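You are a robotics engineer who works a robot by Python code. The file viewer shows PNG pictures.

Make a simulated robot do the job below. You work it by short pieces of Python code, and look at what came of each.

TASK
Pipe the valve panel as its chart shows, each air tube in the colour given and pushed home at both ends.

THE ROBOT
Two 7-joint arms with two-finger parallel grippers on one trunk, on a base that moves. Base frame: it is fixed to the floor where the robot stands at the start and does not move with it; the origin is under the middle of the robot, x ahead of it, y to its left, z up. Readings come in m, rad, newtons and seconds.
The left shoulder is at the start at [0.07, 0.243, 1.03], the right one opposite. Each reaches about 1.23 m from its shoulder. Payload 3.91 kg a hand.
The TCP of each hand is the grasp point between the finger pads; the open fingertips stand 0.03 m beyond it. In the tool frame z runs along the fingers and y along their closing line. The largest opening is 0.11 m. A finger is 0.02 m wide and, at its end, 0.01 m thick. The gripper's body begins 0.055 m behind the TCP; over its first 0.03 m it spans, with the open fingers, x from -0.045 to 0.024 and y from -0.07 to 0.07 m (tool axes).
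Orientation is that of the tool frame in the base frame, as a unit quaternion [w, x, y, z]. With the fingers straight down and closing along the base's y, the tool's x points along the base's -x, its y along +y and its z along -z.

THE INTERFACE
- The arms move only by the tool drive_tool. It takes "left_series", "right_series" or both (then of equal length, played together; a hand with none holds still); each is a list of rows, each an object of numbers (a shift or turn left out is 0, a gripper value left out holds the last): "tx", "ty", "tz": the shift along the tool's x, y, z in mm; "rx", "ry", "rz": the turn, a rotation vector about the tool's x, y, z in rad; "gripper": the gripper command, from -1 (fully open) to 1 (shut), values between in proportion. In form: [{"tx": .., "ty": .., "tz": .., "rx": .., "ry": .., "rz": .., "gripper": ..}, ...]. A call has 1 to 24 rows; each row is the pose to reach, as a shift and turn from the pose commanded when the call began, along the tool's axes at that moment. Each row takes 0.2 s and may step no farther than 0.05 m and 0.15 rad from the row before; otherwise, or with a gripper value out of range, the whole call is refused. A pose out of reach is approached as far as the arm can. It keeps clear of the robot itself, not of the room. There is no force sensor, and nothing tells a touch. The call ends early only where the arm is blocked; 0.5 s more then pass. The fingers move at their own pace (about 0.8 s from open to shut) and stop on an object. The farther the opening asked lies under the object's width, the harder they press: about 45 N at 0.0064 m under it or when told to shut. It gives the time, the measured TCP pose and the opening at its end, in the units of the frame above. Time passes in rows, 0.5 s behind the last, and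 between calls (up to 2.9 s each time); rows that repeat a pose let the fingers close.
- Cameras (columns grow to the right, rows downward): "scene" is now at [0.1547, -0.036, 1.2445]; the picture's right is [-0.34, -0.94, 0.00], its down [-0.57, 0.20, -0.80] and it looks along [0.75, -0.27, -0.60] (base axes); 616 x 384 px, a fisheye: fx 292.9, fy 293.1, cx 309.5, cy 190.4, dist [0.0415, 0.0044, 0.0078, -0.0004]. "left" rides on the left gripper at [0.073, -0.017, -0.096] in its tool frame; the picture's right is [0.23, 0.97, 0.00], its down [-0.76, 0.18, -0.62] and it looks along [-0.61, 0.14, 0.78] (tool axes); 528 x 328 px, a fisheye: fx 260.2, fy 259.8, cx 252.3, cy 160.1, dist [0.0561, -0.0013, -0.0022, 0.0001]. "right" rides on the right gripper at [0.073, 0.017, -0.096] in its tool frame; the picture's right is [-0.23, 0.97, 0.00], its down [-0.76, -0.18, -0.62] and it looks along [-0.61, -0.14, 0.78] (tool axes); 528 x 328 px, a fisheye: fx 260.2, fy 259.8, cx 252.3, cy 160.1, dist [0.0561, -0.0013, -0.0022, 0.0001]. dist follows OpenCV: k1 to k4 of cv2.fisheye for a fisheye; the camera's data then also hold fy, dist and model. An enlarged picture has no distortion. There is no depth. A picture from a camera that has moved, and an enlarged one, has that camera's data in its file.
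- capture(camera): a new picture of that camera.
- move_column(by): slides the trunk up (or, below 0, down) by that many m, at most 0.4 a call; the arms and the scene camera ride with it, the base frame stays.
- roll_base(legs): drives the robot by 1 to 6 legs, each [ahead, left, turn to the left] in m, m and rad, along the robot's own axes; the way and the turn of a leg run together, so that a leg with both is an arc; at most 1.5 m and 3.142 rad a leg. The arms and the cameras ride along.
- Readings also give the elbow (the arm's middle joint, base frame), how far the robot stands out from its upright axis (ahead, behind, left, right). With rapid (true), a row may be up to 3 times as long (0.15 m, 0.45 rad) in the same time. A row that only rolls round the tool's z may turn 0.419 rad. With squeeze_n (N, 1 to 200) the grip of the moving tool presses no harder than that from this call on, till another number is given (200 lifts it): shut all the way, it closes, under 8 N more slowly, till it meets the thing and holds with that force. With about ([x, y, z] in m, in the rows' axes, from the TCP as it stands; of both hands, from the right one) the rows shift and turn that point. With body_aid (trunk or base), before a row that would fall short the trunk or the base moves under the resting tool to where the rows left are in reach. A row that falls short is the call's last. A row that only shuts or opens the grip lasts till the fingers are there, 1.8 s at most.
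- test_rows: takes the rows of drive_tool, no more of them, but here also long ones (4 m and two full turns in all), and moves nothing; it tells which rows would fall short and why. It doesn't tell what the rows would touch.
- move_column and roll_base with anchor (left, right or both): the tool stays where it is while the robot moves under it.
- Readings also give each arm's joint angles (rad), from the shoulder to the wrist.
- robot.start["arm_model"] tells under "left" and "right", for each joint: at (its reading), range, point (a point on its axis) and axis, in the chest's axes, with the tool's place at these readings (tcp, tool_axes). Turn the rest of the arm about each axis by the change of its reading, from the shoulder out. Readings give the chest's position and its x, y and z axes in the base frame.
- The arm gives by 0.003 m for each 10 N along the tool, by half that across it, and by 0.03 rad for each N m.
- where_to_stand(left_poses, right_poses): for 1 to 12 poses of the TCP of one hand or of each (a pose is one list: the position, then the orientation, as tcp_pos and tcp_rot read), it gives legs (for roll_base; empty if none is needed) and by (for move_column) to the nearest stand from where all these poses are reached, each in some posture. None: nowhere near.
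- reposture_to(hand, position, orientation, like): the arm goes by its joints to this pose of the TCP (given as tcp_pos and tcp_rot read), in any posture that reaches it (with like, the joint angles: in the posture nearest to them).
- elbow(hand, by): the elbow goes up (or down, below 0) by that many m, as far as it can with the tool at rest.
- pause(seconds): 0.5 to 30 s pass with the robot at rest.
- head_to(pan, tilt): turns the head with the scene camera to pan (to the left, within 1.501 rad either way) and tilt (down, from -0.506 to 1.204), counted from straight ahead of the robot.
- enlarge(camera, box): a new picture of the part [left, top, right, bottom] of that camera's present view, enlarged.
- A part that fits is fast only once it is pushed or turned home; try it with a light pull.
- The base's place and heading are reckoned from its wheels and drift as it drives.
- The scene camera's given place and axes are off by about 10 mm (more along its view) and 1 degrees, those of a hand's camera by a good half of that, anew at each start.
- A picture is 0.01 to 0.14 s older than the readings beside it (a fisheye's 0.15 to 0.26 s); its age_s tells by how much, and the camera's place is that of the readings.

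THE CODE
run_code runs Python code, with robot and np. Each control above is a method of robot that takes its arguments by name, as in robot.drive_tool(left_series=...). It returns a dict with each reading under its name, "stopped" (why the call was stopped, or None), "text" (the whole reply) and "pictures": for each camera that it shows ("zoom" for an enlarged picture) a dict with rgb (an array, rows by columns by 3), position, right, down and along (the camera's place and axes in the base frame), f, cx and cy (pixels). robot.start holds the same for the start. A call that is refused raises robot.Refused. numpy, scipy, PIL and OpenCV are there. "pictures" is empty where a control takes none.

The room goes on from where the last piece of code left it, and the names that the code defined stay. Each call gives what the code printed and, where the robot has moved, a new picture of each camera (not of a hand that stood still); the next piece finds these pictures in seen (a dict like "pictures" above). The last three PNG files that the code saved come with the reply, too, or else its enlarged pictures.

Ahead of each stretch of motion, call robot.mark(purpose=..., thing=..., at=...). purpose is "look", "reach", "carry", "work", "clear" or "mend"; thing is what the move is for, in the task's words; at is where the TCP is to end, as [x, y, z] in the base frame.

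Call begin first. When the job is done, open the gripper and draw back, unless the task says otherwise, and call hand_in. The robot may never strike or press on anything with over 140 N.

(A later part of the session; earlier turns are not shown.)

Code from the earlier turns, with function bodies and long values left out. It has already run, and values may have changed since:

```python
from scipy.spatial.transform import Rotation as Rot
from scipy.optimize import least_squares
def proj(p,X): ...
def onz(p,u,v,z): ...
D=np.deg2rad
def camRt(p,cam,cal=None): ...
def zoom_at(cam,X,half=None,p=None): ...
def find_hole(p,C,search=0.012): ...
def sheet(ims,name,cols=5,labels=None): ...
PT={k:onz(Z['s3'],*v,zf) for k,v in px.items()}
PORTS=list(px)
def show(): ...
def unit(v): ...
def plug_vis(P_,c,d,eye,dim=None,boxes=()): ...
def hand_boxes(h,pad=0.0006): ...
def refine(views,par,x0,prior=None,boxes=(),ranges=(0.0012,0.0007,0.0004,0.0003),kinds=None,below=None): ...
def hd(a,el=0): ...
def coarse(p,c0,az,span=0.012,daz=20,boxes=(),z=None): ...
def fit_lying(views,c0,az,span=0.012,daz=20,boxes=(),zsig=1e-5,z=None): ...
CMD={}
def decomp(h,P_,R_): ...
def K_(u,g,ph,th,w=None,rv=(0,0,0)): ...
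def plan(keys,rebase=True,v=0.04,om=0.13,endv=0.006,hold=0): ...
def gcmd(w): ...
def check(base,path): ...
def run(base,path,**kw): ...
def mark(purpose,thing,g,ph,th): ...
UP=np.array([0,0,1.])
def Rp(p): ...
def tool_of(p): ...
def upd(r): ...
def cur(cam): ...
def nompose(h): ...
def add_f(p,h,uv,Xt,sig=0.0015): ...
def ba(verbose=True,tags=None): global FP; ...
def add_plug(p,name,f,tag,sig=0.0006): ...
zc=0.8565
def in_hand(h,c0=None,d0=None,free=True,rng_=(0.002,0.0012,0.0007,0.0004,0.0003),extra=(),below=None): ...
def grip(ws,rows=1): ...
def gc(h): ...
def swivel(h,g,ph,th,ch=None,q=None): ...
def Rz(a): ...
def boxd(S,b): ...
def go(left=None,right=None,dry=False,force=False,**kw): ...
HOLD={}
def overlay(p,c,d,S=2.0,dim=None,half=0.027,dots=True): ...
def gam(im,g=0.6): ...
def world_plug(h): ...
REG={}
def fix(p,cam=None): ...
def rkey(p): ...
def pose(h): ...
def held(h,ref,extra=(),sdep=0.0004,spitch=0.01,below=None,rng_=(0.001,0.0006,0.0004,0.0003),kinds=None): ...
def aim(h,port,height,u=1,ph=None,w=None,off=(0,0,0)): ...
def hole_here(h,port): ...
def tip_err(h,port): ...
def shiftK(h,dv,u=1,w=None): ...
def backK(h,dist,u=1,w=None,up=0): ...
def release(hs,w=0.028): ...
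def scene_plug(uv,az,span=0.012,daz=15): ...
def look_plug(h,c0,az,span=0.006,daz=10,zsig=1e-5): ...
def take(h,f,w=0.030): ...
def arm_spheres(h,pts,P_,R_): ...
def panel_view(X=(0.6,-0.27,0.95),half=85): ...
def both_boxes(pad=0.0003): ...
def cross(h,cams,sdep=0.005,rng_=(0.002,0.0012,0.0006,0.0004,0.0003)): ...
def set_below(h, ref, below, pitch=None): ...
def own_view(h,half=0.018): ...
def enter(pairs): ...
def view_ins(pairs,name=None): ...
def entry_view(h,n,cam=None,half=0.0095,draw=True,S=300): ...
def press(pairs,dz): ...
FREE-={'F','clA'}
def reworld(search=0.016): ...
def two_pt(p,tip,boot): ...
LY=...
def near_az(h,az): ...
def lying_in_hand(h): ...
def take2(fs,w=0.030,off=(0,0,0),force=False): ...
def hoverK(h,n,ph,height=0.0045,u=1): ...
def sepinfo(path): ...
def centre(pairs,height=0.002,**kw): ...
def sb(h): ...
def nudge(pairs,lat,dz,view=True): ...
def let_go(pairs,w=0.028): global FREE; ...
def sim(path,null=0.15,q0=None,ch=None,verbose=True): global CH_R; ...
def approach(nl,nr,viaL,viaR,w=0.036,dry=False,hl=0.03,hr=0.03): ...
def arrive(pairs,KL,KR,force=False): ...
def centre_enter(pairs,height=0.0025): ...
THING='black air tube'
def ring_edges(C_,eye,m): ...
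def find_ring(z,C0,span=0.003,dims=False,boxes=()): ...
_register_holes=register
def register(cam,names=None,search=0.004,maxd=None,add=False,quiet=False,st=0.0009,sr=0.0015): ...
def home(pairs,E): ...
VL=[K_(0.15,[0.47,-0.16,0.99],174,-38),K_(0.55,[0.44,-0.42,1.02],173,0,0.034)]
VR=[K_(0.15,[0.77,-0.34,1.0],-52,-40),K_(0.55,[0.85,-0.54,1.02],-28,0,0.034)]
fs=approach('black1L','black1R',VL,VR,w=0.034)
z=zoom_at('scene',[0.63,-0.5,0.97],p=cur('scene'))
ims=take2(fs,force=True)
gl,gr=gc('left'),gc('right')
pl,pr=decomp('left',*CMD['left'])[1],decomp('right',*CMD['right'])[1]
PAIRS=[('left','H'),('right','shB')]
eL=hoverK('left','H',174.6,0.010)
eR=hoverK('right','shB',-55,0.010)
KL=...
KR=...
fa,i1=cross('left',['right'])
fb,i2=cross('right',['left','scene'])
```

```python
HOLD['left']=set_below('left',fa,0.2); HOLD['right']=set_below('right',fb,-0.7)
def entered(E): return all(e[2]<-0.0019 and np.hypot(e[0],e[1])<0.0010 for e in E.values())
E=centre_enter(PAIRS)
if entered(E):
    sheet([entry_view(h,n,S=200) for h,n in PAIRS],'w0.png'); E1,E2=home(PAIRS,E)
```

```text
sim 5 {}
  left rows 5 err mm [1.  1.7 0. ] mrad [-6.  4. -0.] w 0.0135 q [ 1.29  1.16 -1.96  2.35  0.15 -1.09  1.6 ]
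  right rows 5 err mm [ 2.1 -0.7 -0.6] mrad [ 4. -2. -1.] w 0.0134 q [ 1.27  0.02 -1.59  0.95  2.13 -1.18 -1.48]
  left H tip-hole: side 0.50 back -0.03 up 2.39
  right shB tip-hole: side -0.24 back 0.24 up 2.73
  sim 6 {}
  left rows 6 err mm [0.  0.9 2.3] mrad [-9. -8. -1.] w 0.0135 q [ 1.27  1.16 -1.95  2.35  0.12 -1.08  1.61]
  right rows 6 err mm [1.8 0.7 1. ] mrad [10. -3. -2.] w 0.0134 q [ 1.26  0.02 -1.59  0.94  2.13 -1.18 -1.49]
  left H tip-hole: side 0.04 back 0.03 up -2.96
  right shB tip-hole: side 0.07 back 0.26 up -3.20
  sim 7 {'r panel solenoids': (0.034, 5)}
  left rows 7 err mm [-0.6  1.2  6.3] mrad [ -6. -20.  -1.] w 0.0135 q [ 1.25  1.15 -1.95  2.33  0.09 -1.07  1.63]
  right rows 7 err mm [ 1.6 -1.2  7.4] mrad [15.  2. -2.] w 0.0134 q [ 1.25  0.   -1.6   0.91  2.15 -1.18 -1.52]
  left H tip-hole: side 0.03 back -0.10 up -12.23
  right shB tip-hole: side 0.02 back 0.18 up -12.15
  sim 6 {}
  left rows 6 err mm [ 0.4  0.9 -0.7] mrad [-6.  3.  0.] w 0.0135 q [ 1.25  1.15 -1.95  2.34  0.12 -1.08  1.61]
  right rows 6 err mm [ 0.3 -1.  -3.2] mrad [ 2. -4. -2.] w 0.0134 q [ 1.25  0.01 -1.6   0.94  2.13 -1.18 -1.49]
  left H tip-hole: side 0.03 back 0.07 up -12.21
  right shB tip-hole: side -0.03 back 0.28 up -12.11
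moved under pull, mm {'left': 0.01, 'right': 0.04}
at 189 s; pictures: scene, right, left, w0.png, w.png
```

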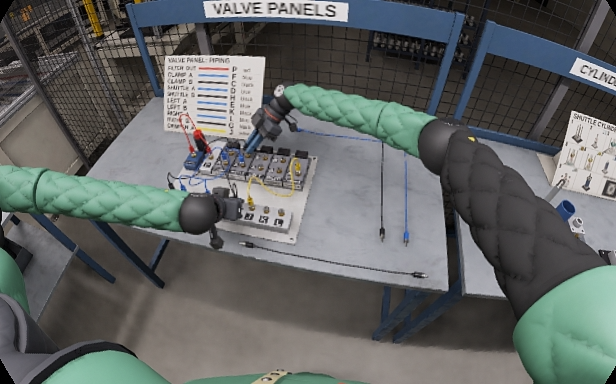

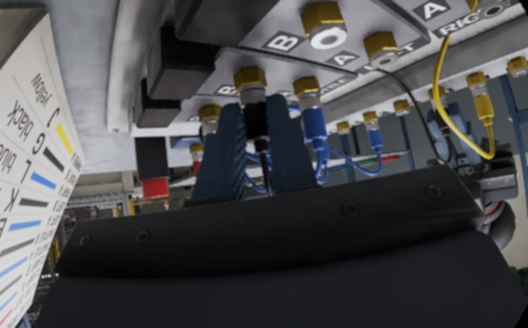

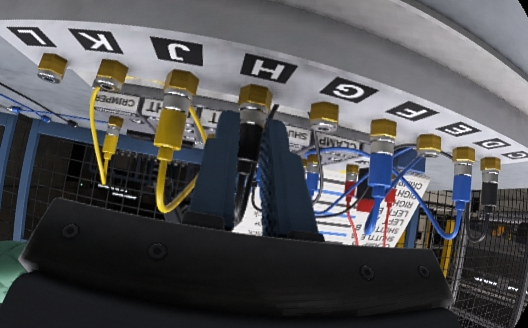

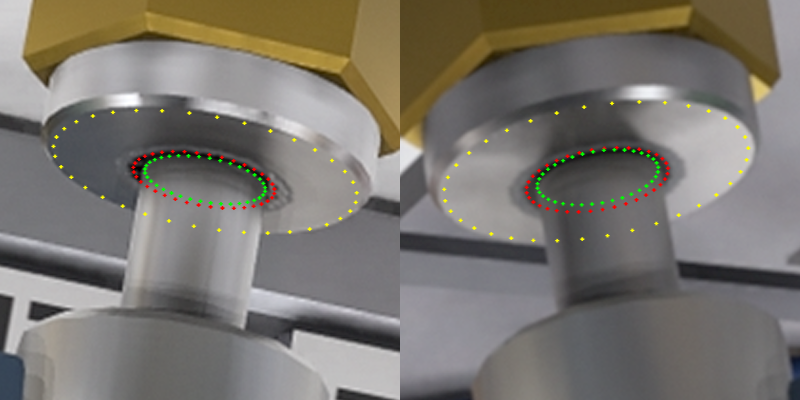

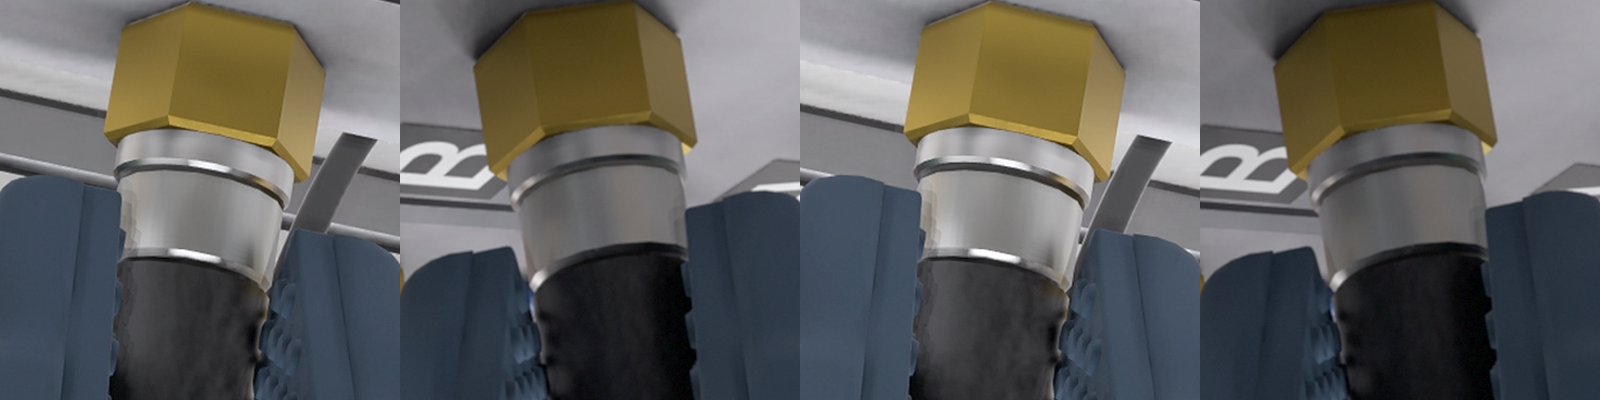

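```python
let_go(PAIRS)
VL=[K_(0.15,[0.45,-0.38,0.99],174,-38),K_(0.55,[0.44,-0.60,1.01],174,0,0.034)]; VR=[K_(0.15,[0.77,-0.41,1.0],-52,-40),K_(0.55,[0.85,-0.67,1.02],-28,0,0.034)]
fs=approach('black2L','black2R',VL,VR,w=0.034)
sheet([panel_view((0.62,-0.33,0.93),60)],'w1.png')
```

```text
left width 0.0286
  right width 0.0283
  sim 4 {'l margin': (0.072, 3)}
  left rows 4 err mm [-0.5  0.1  0. ] mrad [-8. -2.  0.] w 0.0286 q [ 1.3   1.22 -1.95  2.45  0.15 -1.13  1.58]
  right rows 4 err mm [ 0.5 -0.6 -0.7] mrad [ 9. -4. -1.] w 0.0283 q [ 1.3   0.06 -1.58  0.97  2.16 -1.22 -1.49]
  sim 21 {'l margin': (0.0, 2), 'l arm over panel tubes': (0.03, 20), 'arms': (0.005, 20)}
{'left': array([ 1.1906,  0.1805, -1.7199,  1.3773,  1.9459, -1.6439,  1.1054]), 'right': array([ 1.2173,  0.4725, -1.6618,  1.1976,  0.5462, -0.8381, -1.8231])}
  sim 21 {'l margin': (0.0, 2), 'arms': (0.006, 20)}
Traceback (most recent call last):
  File "code103", line 4, in <module>
    fs=approach('black2L','black2R',VL,VR,w=0.034)
  File "code86", line 30, in approach
    mark('reach',THING,b['g'],azr,45); go(left=KL,right=KR,hold=1)
                                       ~~^^^^^^^^^^^^^^^^^^^^^^^^^
  File "code45", line 7, in go
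    if bad and not force: raise RuntimeError('not run '+str(bad))
                          ^^^^^^^^^^^^^^^^^^^^^^^^^^^^^^^^^^^^^^^
RuntimeError: not run {'arms': (0.006, 20)}
at 191 s; pictures: scene, right, left
```

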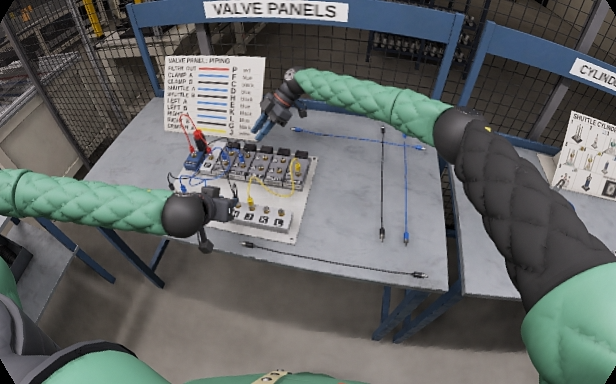

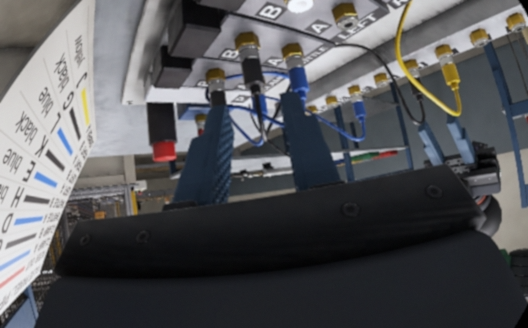

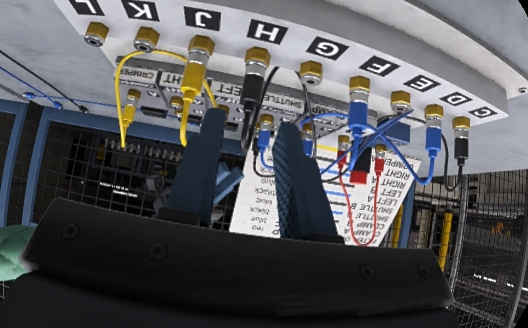

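```python
def stagger(nl,nr,VL,VR,w=0.034):
    a,b=LY[nl],LY[nr]
    KL=VL+[K_(0.87,a['g']+[0,0,0.07],a['az'],43,w),K_(1,a['g']+[0,0,0.03],a['az'],45)]
    KR=VR+[K_(1,b['g']+[-0.01,0,0.09],b['az'],22,w)]
    mark('reach',THING,a['g'],a['az'],45); go(left=KL,right=KR,hold=1)
    register('left',quiet=True); fl=look_plug('left',a['c'],a['az'],span=0.007,daz=7.5); sheet(fl['ims'],'w.png')
    if np.linalg.norm(fl['c']-a['c'])>0.006: raise RuntimeError('plug moved?')
    ims=take2({'left':fl},force=True)
    gl=gc('left'); pl=decomp('left',*CMD['left'])[1]; d=hd(D(pl))
    mark('reach',THING,b['g'],b['az'],45)
    go(left=[K_(0.15,gl-0.003*d+[0,0,0.012],pl,41),K_(0.85,gl-0.03*d+[0,0,0.035],pl,5)],right=[K_(0.6,b['g']+[0,0,0.06],b['az'],38),K_(1,b['g']+[0,0,0.03],b['az'],45)],hold=1,force=True)
    fr=look_plug('right',b['c'],b['az'],span=0.010,daz=7.5); sheet(ims+fr['ims'],'w.png'); return fr
VL=[K_(0.16,[0.462,-0.38,0.995],174,-26),K_(0.55,[0.45,-0.60,1.01],174,8,0.034)]; VR=[K_(0.15,[0.77,-0.41,1.0],-52,-40),K_(0.58,[0.86,-0.67,1.02],-26,-5,0.034)]
fr=stagger('black2L','black2R',VL,VR)
sheet([panel_view((0.62,-0.33,0.93),60)],'w1.png')
```

```text
sim 19 {'l margin': (0.055, 2)}
  left rows 19 err mm [ 2.8  1.6 -2.1] mrad [2. 0. 4.] w 0.0334 q [ 1.24  0.21 -1.73  1.45  1.98 -1.63  1.15]
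  right rows 19 err mm [-2.6 -1.   2.9] mrad [-8.  3. -5.] w 0.0343 q [ 1.54  0.44 -1.94  1.2   1.33 -0.98 -2.14]
left no marks
  left sees plug [ 0.4764 -0.7376  0.8565] 171.3 med 0.59 [28]
Traceback (most recent call last):
  File "code104", line 15, in <module>
    fr=stagger('black2L','black2R',VL,VR)
  File "code104", line 8, in stagger
    if np.linalg.norm(fl['c']-a['c'])>0.006: raise RuntimeError('plug moved?')
                                             ^^^^^^^^^^^^^^^^^^^^^^^^^^^^^^^^^
RuntimeError: plug moved?
at 196 s; pictures: scene, right, left, w.png
```

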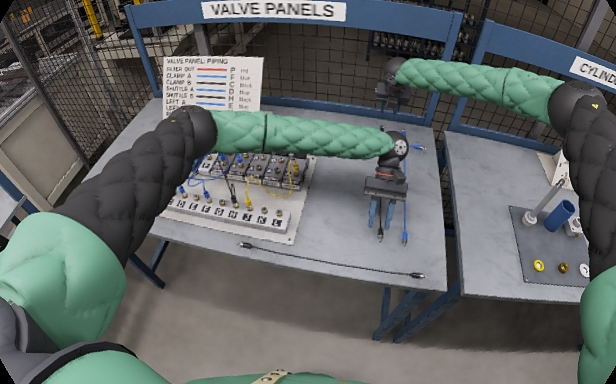

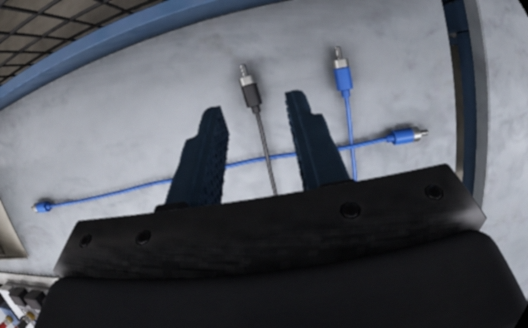

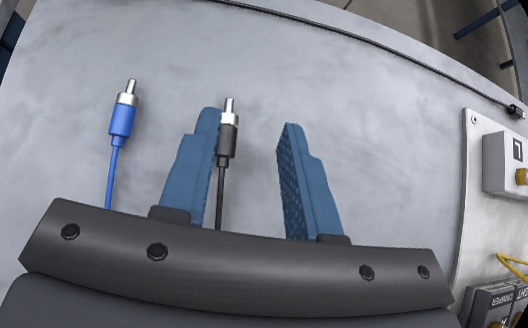

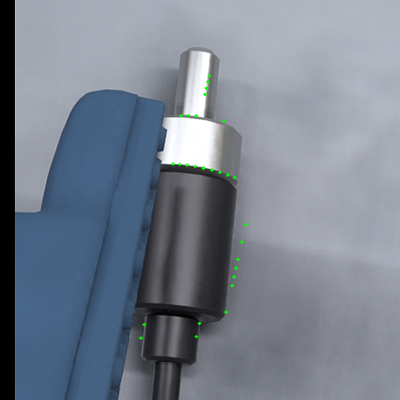

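```python
c0=onz(fix(cur('left')),229,113,zc); print(c0)
fl=look_plug('left',c0,174,span=0.003,daz=5)
Rr=fix(cur('right')); c1=onz(Rr,245,78,zc); fr0=look_plug('right',c1,-6,span=0.004,daz=7.5); LY['black2R']=fr0
for k,uv,az in[('blueRR',(340,60),-6),('back1R',(420,133),-100)]:
    f=look_plug('right',onz(Rr,*uv,zc),az,span=0.005,daz=7.5); print(k,f['c']-LY[k]['c']); LY[k]=f
f=look_plug('left',onz(fix(cur('left')),130,95,zc),174,span=0.005,daz=7.5); print('blueRL',f['c']-LY['blueRL']['c']); LY['blueRL']=f
sheet(fl['ims']+fr0['ims']+LY['blueRR']['ims']+LY['back1R']['ims']+f['ims'],'w0.png')
def stagger2(fl,b):
    ims=take2({'left':fl},force=True)
    gl=gc('left'); pl=decomp('left',*CMD['left'])[1]; d=hd(D(pl))
    mark('reach',THING,b['g'],b['az'],45)
    go(left=[K_(0.15,gl-0.003*d+[0,0,0.012],pl,41),K_(0.85,gl-0.03*d+[0,0,0.035],pl,5)],right=[K_(0.6,b['g']+[0,0,0.06],b['az'],38),K_(1,b['g']+[0,0,0.03],b['az'],45)],hold=1,force=True)
    fr=look_plug('right',b['c'],b['az'],span=0.010,daz=7.5); sheet(ims+fr['ims'],'w.png'); return fr
if fl['n'][0]>45 and abs(fl['az']-174)<6: fr=stagger2(fl,LY['black2R'])
```

```text
[ 0.475  -0.7406  0.8565]
  left sees plug [ 0.476  -0.7411  0.8565] 178.4 med 0.35 [62]
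  right sees plug [ 0.9662 -0.7702  0.8565] -1.9 med 0.30 [74]
  right sees plug [ 0.9566 -0.8561  0.8565] -5.1 med 0.25 [90]
blueRR [-0.0004  0.0008  0.    ]
  right sees plug [ 0.867  -0.9182  0.8565] -97.2 med 0.50 [90]
back1R [-0.0035  0.0013  0.    ]
  left sees plug [ 0.468  -0.8098  0.8565] 174.8 med 0.46 [87]
blueRL [-0.0013  0.002   0.    ]
  sim 6 {'l arm over panel tubes': (0.026, 5)}
  left rows 6 err mm [-1.  -1.1  1.2] mrad [ 3.  3. -1.] w 0.0304 q [ 1.2   0.2  -1.72  1.42  1.97 -1.58  1.18]
  left lying: along/side/below [-0.61 -1.66 -0.41] below by size -0.12 by plane 0.52 med 0.66
  left width 0.0133
left held: c [ 7.73 -0.32 37.15] below -0.41 pitch 44.8 yaw -0.0 med 0.66 [49]
  sim 10 {}
  left rows 10 err mm [ 0.7  0.5 -1. ] mrad [ 2. -6. -2.] w 0.0133 q [ 1.39  0.26 -1.84  1.78  1.4  -1.31  1.54]
  right rows 10 err mm [ 1.5 -0.4 -0.5] mrad [3. 2. 3.] w 0.0343 q [ 1.44  0.47 -1.98  1.27  0.67 -0.73 -1.69]
  right sees plug [ 0.9721 -0.7731  0.8565] -2.2 med 0.78 [82]
at 201 s; pictures: scene, right, left, w0.png, w.png
```

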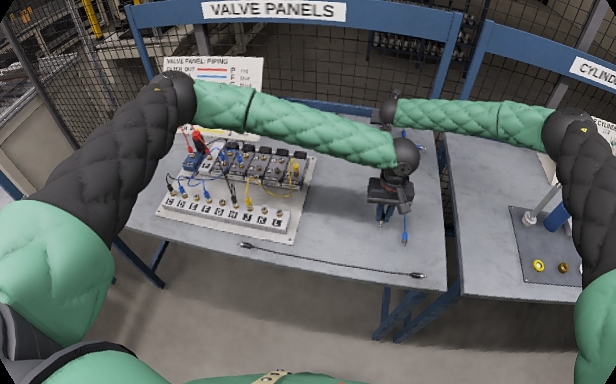

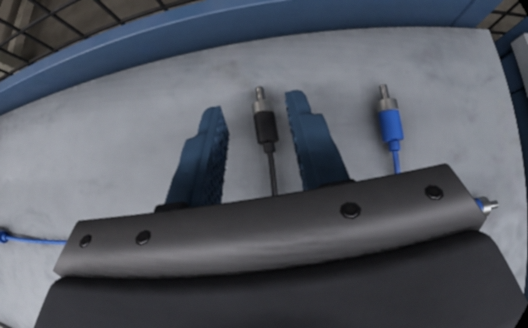

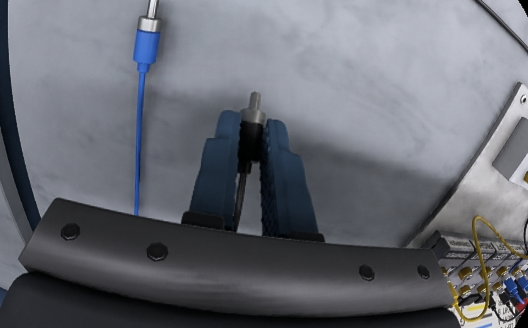

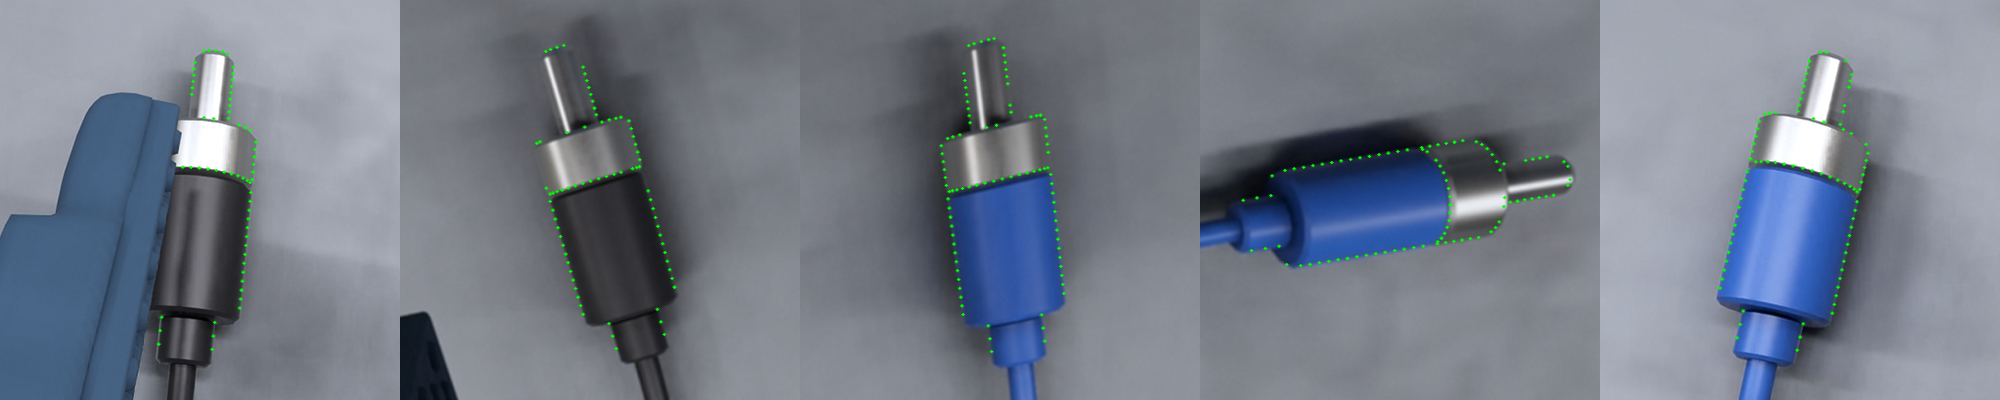

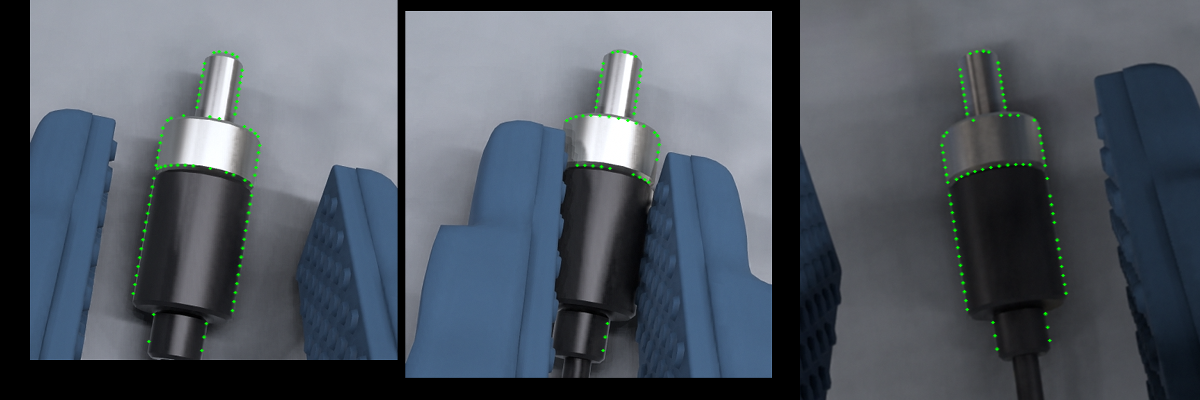

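```python
ims=take2({'right':fr},force=True); sheet(ims,'w0.png',4)
HOLD['right']=set_below('right',HOLD['right'],-0.8); HOLD['left']=set_below('left',HOLD['left'],0.1)
gl,gr=gc('left'),gc('right'); pl,pr=decomp('left',*CMD['left'])[1],decomp('right',*CMD['right'])[1]
PAIRS=[('left','K'),('right','leB')]
eL=hoverK('left','K',174.6,0.010); eR=hoverK('right','leB',-78,0.010)
KL=[K_(0.12,gl+[0.002,0.003,0.03],pl,3),K_(0.42,[0.51,-0.66,1.03],175,-10),K_(0.74,[0.51,-0.44,1.06],174,-28),K_(0.9,eL['g']+[0,0,0.04],174,-44),eL]
KR=[K_(0.1,gr+[-0.01,0.0,0.03],pr,42),K_(0.42,[0.84,-0.66,1.04],-30,0),K_(0.74,[0.745,-0.39,1.07],-70,-33),K_(0.9,eR['g']+[0.002,0,0.04],-78,-44),eR]
arrive(PAIRS,KL,KR,force=True)
fa,i1=cross('left',['right']); fb,i2=cross('right',['left','scene'])
sheet(i1+i2,'w.png',5); sheet([panel_view((0.62,-0.35,0.95),60)],'w1.png')
```

```text
sim 5 {}
  right rows 5 err mm [1.  0.4 0. ] mrad [-2. -3. -1.] w 0.0301 q [ 1.4   0.44 -1.98  1.22  0.63 -0.71 -1.67]
  right lying: along/side/below [-1.05 -0.05 -0.4 ] below by size -1.19 by plane -0.68 med 0.42
  right width 0.0129
right held: c [ 8.41  0.03 37.84] below -0.40 pitch 44.8 yaw 0.0 med 0.75 [35]
  sep [0.44 0.4  0.36 0.32 0.29 0.26 0.22 0.21]
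  sim 26 {'l margin': (0.083, 19)}
  left rows 26 err mm [-0.2  0.7 -0.7] mrad [ 4.  1. -2.] w 0.0133 q [ 1.38  0.95 -2.06  2.38  0.16 -1.27  1.74]
  right rows 26 err mm [ 0.5  1.1 -0.8] mrad [1. 3. 2.] w 0.0128 q [ 1.25  0.24 -1.59  1.32  1.94 -0.85 -0.99]
 reg scene ['L', 'leA', 'leB', 'riA', 'riB'] [ 0.2  0.4 -0.   0.5  0.6 -0.7] sd [0.61 0.7  0.8 ] res 0.9
 reg left ['K', 'L', 'J', 'H', 'G', 'F', 'E'] [-1.4 -0.6  0.3 -0.6  0.1  0.2] sd [0.19 0.17 0.26] res 0.6
 reg right ['leB', 'leA', 'shB', 'shA', 'J'] [-2.   0.2  0.9 -0.7  1.4  1.2] sd [0.22 0.28 0.29] res 1.2
  left K tip-hole: side 0.14 back 1.74 up 9.54
  right leB tip-hole: side 1.70 back -1.68 up 10.06
left held: c [ 8.03 -0.13 37.34] below -0.48 pitch 44.8 yaw -0.0 med 0.37 [42, 34]
right held: c [ 9.03 -0.08 38.3 ] below -0.52 pitch 44.8 yaw -0.0 med 0.56 [47, 8, 28]
at 211 s; pictures: scene, right, left, w0.png, w.png, w1.png
```

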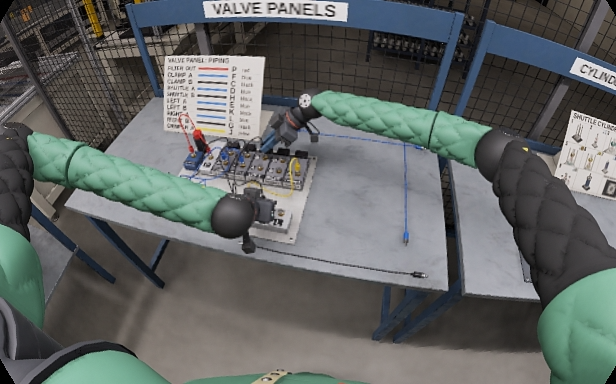

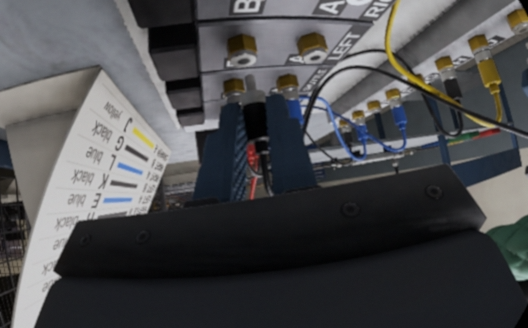

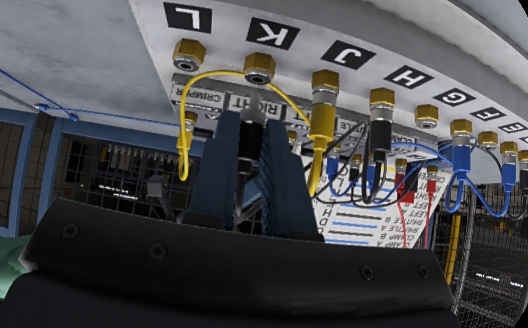

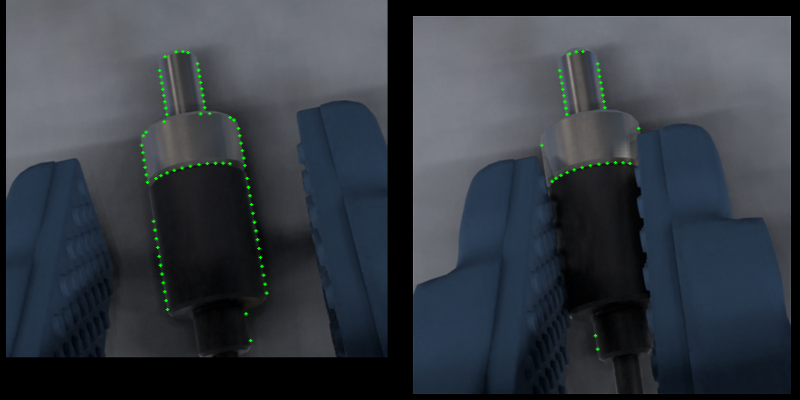

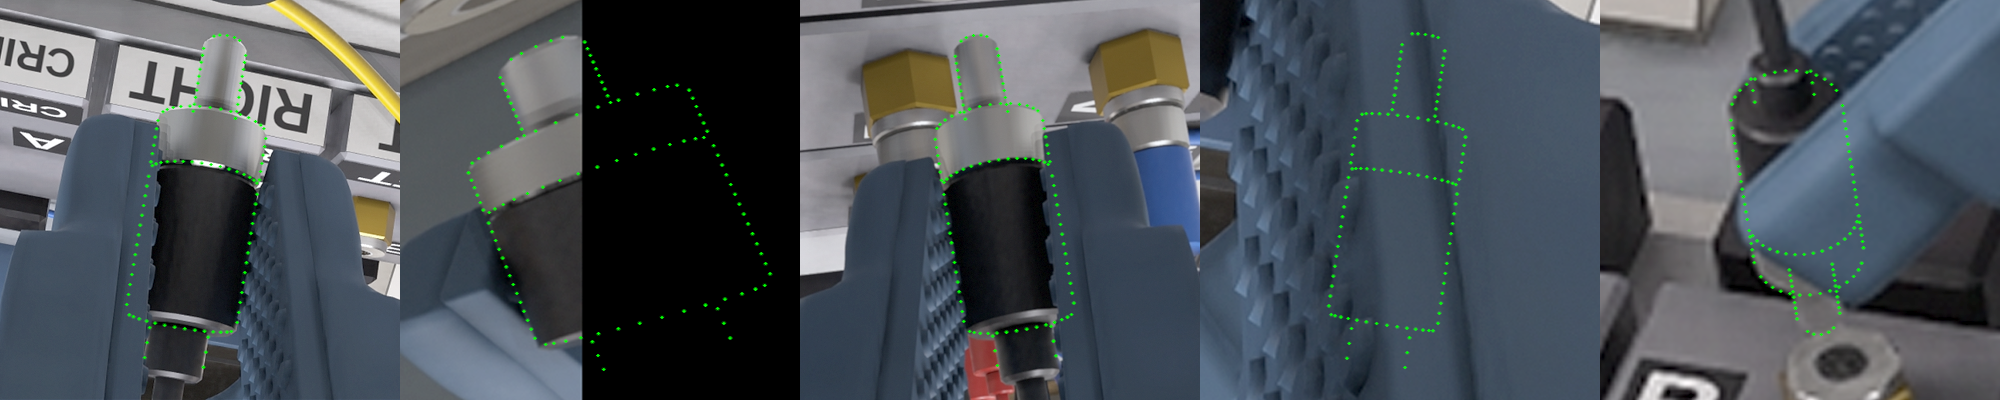

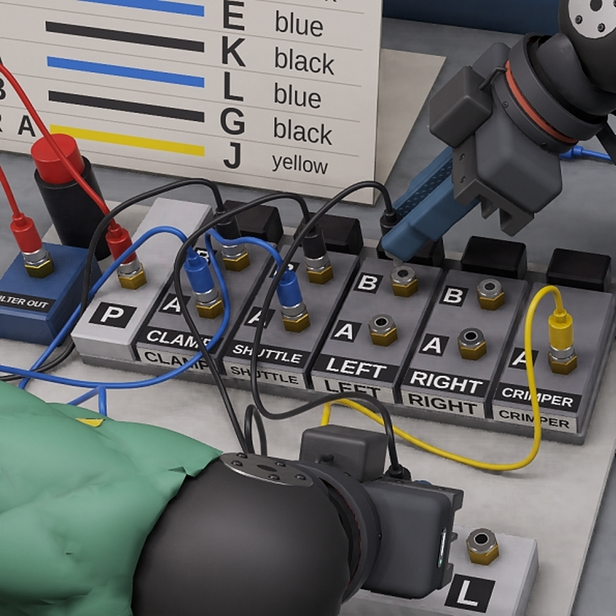

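```python
HOLD['left']=set_below('left',fa,-0.2); HOLD['right']=set_below('right',fb,-0.6)
E=centre_enter(PAIRS)
if entered(E):
    sheet([entry_view(h,n,S=200) for h,n in PAIRS],'w0.png'); E1,E2=home(PAIRS,E)
```

```text
sim 5 {}
  left rows 5 err mm [ 0.6 -0.   1.1] mrad [-5.  3.  0.] w 0.0133 q [ 1.37  0.95 -2.05  2.37  0.16 -1.26  1.75]
  right rows 5 err mm [ 2.4  0.5 -0.5] mrad [ 1. -4.  0.] w 0.0128 q [ 1.26  0.24 -1.61  1.31  1.95 -0.83 -1.01]
  left K tip-hole: side -0.94 back -0.09 up 2.43
  right leB tip-hole: side -0.74 back -0.12 up 3.08
  sim 6 {}
  left rows 6 err mm [1.2 0.5 1.6] mrad [-5.  1.  3.] w 0.0133 q [ 1.36  0.94 -2.07  2.36  0.14 -1.25  1.76]
  right rows 6 err mm [ 1.8 -0.7  1.7] mrad [ 8. -6. -1.] w 0.0128 q [ 1.24  0.24 -1.6   1.3   1.95 -0.83 -1.02]
  left K tip-hole: side -0.04 back -0.04 up -2.32
  right leB tip-hole: side 0.09 back -0.43 up -2.94
  sim 7 {'r panel fittings': (0.032, 6), 'r panel solenoids': (0.024, 6)}
  left rows 7 err mm [-0.4 -0.2  8.5] mrad [ -5. -11.   4.] w 0.0133 q [ 1.34  0.94 -2.06  2.34  0.11 -1.25  1.77]
  right rows 7 err mm [1.1 0.4 6.8] mrad [15. -5.  1.] w 0.0128 q [ 1.22  0.24 -1.59  1.28  1.95 -0.83 -1.04]
  left K tip-hole: side -0.07 back -0.12 up -12.10
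  right leB tip-hole: side 0.01 back -0.37 up -12.29
  sim 6 {'r panel fittings': (0.032, 0), 'r panel solenoids': (0.025, 0)}
  left rows 6 err mm [ 0.7  1.2 -2.9] mrad [-4. 14.  2.] w 0.0133 q [ 1.36  0.94 -2.07  2.35  0.15 -1.25  1.76]
  right rows 6 err mm [ 1.6  0.4 -1.6] mrad [-1.  1.  4.] w 0.0128 q [ 1.24  0.24 -1.6   1.29  1.94 -0.84 -1.02]
  left K tip-hole: side -0.00 back -0.01 up -11.72
  right leB tip-hole: side -0.12 back -0.18 up -12.26
moved under pull, mm {'left': 0.38, 'right': 0.03}
at 217 s; pictures: scene, right, left, w0.png, w.png
```

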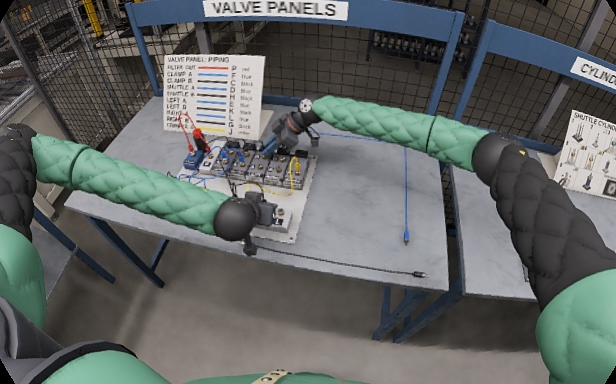

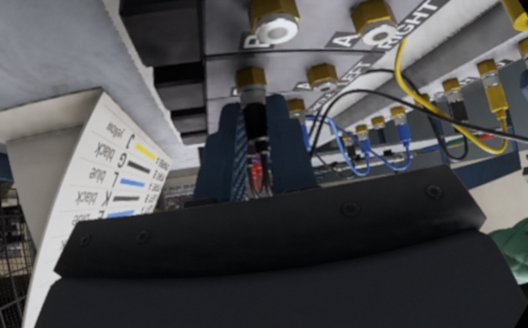

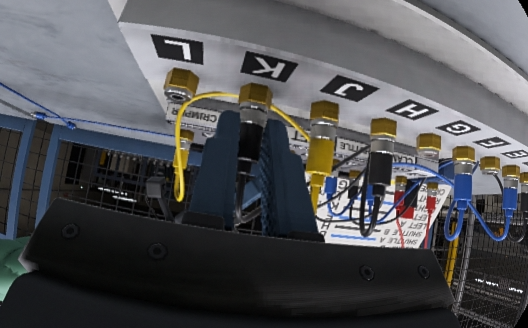

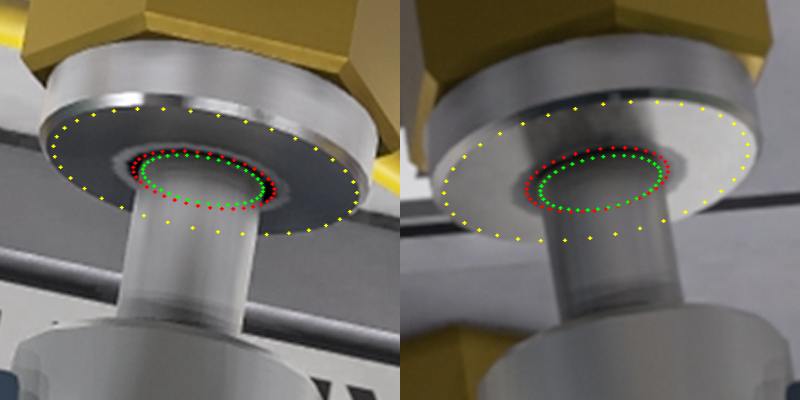

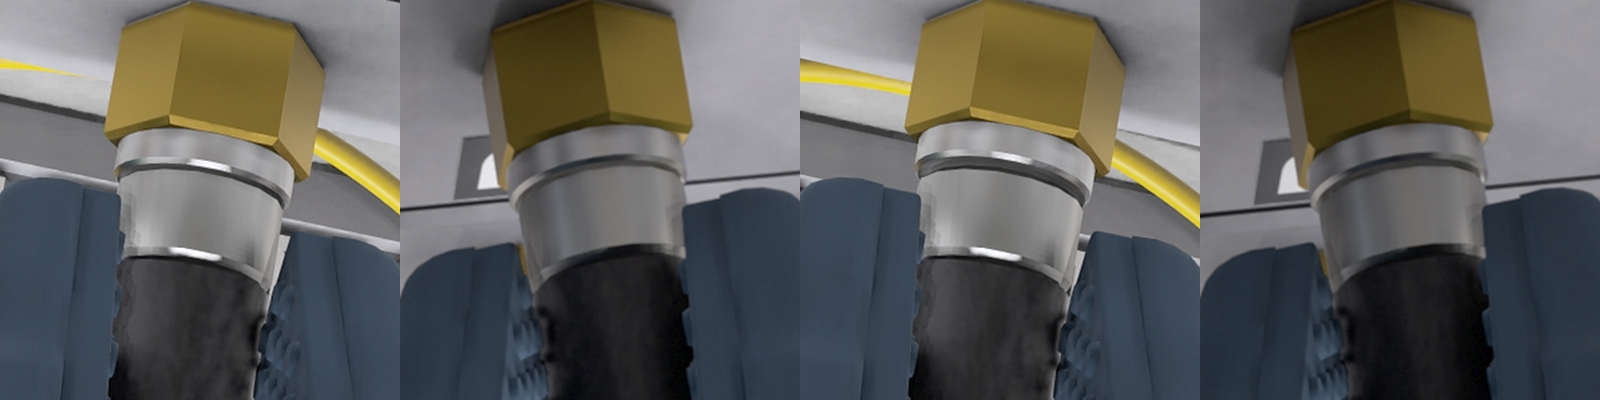

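```python
E3,i3=press(PAIRS,{'left':-0.002,'right':-0.002}); sheet(i3,'w.png',4)
print({h:round(float(E3[h][2]-E1[h][2])*1000,2) for h,n in PAIRS})
```

```text
sim 3 {'r panel solenoids': (0.034, 0)}
  left rows 3 err mm [ 1.1  0.2 -2.5] mrad [-4. 15. -1.] w 0.0133 q [ 1.37  0.94 -2.07  2.36  0.15 -1.25  1.76]
  right rows 3 err mm [ 2.4  1.4 -4. ] mrad [-2. -3. -2.] w 0.0128 q [ 1.24  0.24 -1.6   1.3   1.93 -0.83 -1.01]
  left K tip-hole: side 0.04 back 0.04 up -9.14
  right leB tip-hole: side -0.06 back -0.16 up -12.27
{'left': 2.97, 'right': 0.02}
at 218 s; pictures: scene, w.png
```

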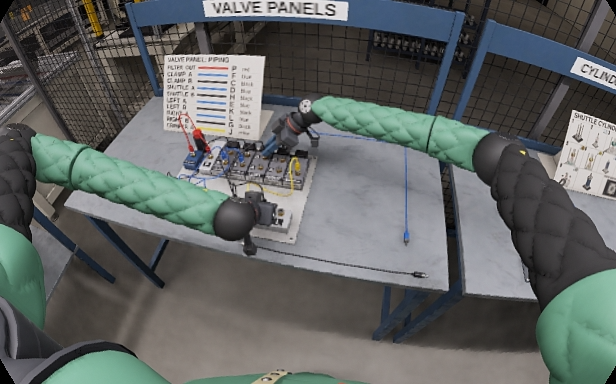

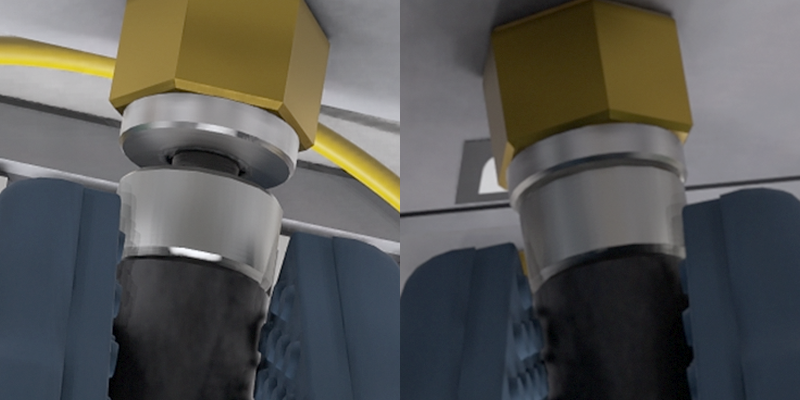

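```python
k=shiftK('left',[0,0,0.0105]); mark('mend',THING,k['g'],k['ph'],k['th'])
go(left=[k],right=[shiftK('right',[0,0,-0.004])],rebase=False,v=0.004,endv=0.003,hold=1)
P1=[('left','K')]
register('left',quiet=True); e=tip_err('left','K'); y,bk=sb('left')
_mark=mark
def mark(purpose,thing,g,ph,th): _mark(MEND or purpose,thing,g,ph,th)
MEND='mend'
E=nudge(P1,{'left':(-0.5*(e@y)*1000,-0.5*(e@bk)*1000)},{'left':e[2]*1000+5.0})
def home(pairs,E,pull=0.005):
    dz={h:0.0120+E[h][2]+0.0052 for h,n in pairs}      # leaves about 7.3 mm of overtravel, as the entry already had 2.1
    E1,i1=press(pairs,dz)
    if any(e[2]>-0.0113 for e in E1.values()):
        sheet(i1,'w.png',4); raise RuntimeError('not flush')
    over={h:float(pose(h)[0][2]-CMD[h][0][2]) for h,n in pairs}; print('  overtravel',over)
    E2,i2=press(pairs,{h:-(np.clip(over[h],0.0062,0.0082)+pull) for h,n in pairs}); sheet(i1+i2,'w.png',4)
    print('pull deflection',{h:round(float(pose(h)[0][2]-CMD[h][0][2])*1000,1) for h,n in pairs},'moved under pull, mm',{h:round(float(E2[h][2]-E1[h][2])*1000,2) for h,n in pairs}); return E1,E2
if entered(E): E1,E2=home(P1,E)
MEND=None
```

```text
sim 5 {'r panel solenoids': (0.031, 3)}
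  left rows 5 err mm [ 1.  -0.5  1.9] mrad [-4.  1.  0.] w 0.0133 q [ 1.37  0.95 -2.06  2.37  0.15 -1.26  1.76]
  right rows 5 err mm [ 1.7 -0.9 -0. ] mrad [ 4. -3. -2.] w 0.0128 q [ 1.24  0.24 -1.61  1.29  1.95 -0.83 -1.03]
  left K tip-hole: side -0.03 back -0.72 up 3.05
  sim 6 {}
  left rows 6 err mm [-0.9 -0.1  1.1] mrad [-4. -3.  1.] w 0.0133 q [ 1.36  0.94 -2.06  2.36  0.13 -1.26  1.76]
  left K tip-hole: side -0.06 back 0.10 up -1.35
at 220 s; pictures: scene, left, w.png
```

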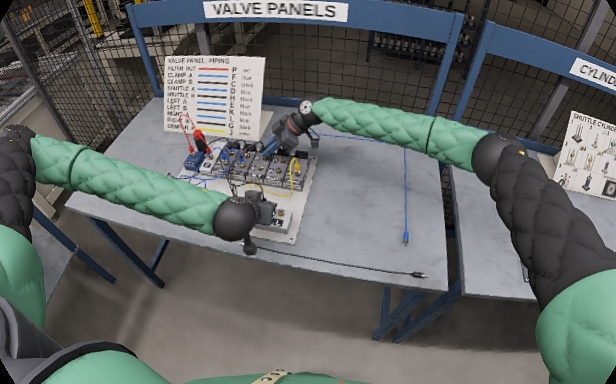

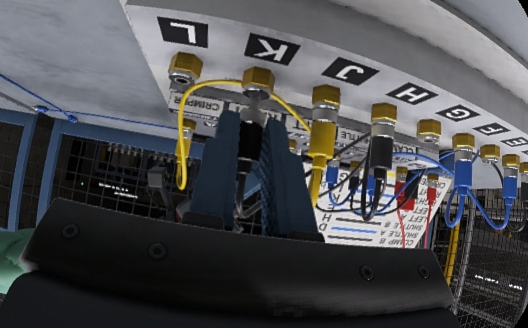

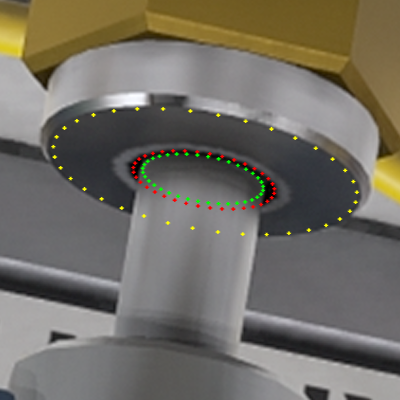

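```python
import inspect
MEND='mend'
try:
    E1,E2=home(P1,E)
finally:
    MEND=None
print(E1,E2)
```

```text
sim 7 {}
  left rows 7 err mm [-0.   0.7  7.9] mrad [ -4. -16.   1.] w 0.0133 q [ 1.33  0.94 -2.06  2.34  0.1  -1.26  1.77]
  left K tip-hole: side -0.04 back -0.01 up -12.06
  overtravel {'left': 0.007501214972961967}
  sim 6 {}
  left rows 6 err mm [ 0.8 -0.1 -2.2] mrad [-3.  7.  0.] w 0.0133 q [ 1.36  0.94 -2.07  2.35  0.14 -1.25  1.76]
  left K tip-hole: side -0.02 back 0.06 up -11.58
pull deflection {'left': -4.0} moved under pull, mm {'left': 0.48}
{'left': array([-0.    , -0.0001, -0.0121])} {'left': array([-0.0001, -0.0001, -0.0116])}
at 223 s; pictures: scene, left, w.png
```

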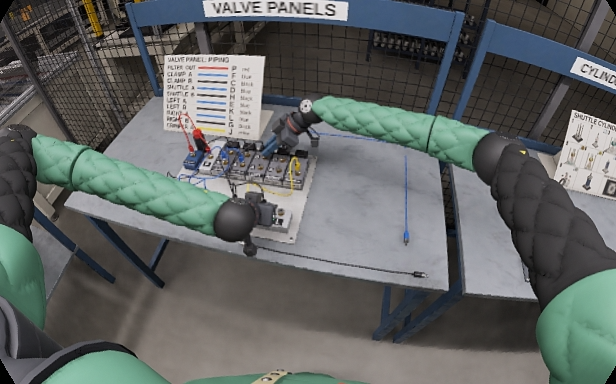

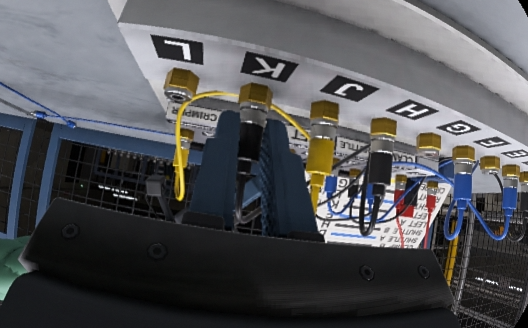

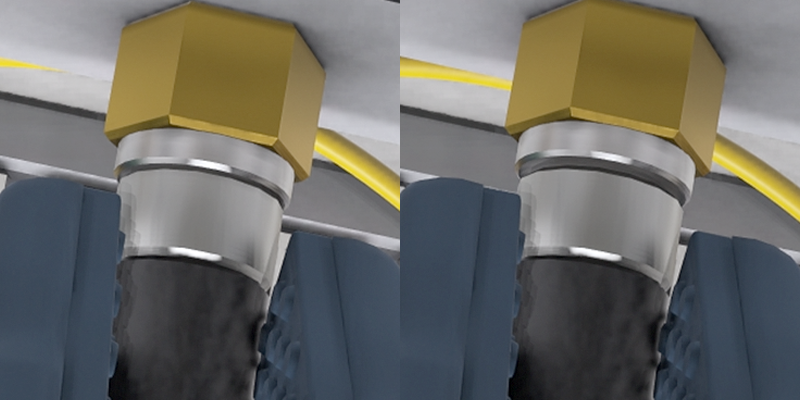

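```python
print(pose('left')[0],CMD['left'][0], pose('right')[0],CMD['right'][0])
E3,i3=view_ins(P1); print(pose('left')[0]-CMD['left'][0])
```

```text
[ 0.4877 -0.4161  0.9339] [ 0.4871 -0.4156  0.9379] [ 0.7177 -0.3929  0.9343] [ 0.7159 -0.3918  0.9344]
  left K tip-hole: side -0.02 back 0.06 up -11.59
[ 0.0006 -0.0005 -0.004 ]
at 223 s; pictures: 1476_zoom.png, 1477_zoom.png, 1478_zoom.png
```

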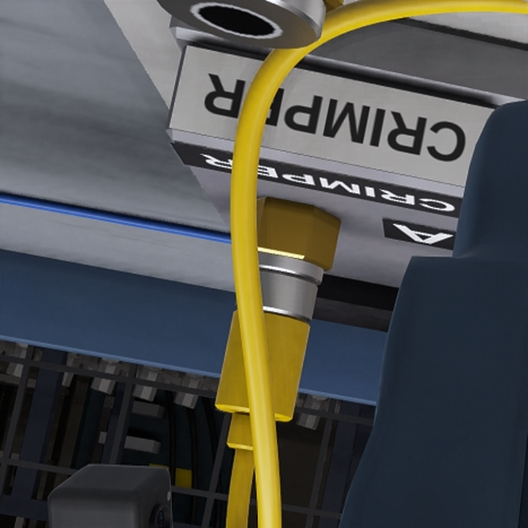

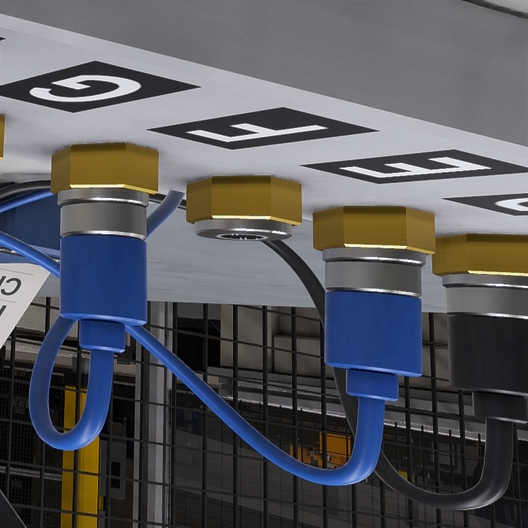

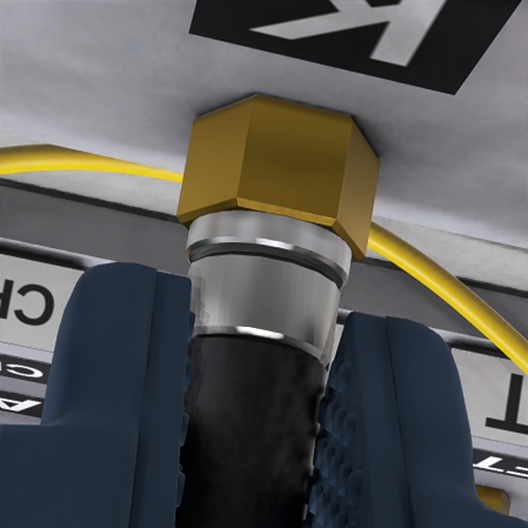

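```python
MEND='mend'
try:
    E4,i4=press(P1,{'left':-0.0015})
finally:
    MEND=None
print('defl reg',(pose('left')[0]-CMD['left'][0])*1000,'raw',(tool_of(cur('left'))[0]-CMD['left'][0])*1000)
sheet(i3+i4,'w.png',4)
```

```text
sim 3 {}
  left rows 3 err mm [0.3 0.2 0.4] mrad [-2.  4.  1.] w 0.0133 q [ 1.36  0.94 -2.07  2.36  0.14 -1.26  1.76]
  left K tip-hole: side -0.03 back -0.14 up -7.84
defl reg [ 0.6875 -0.5235 -1.8481] raw [0.2875 0.208  0.3512]
at 224 s; pictures: scene, left, w.png
```

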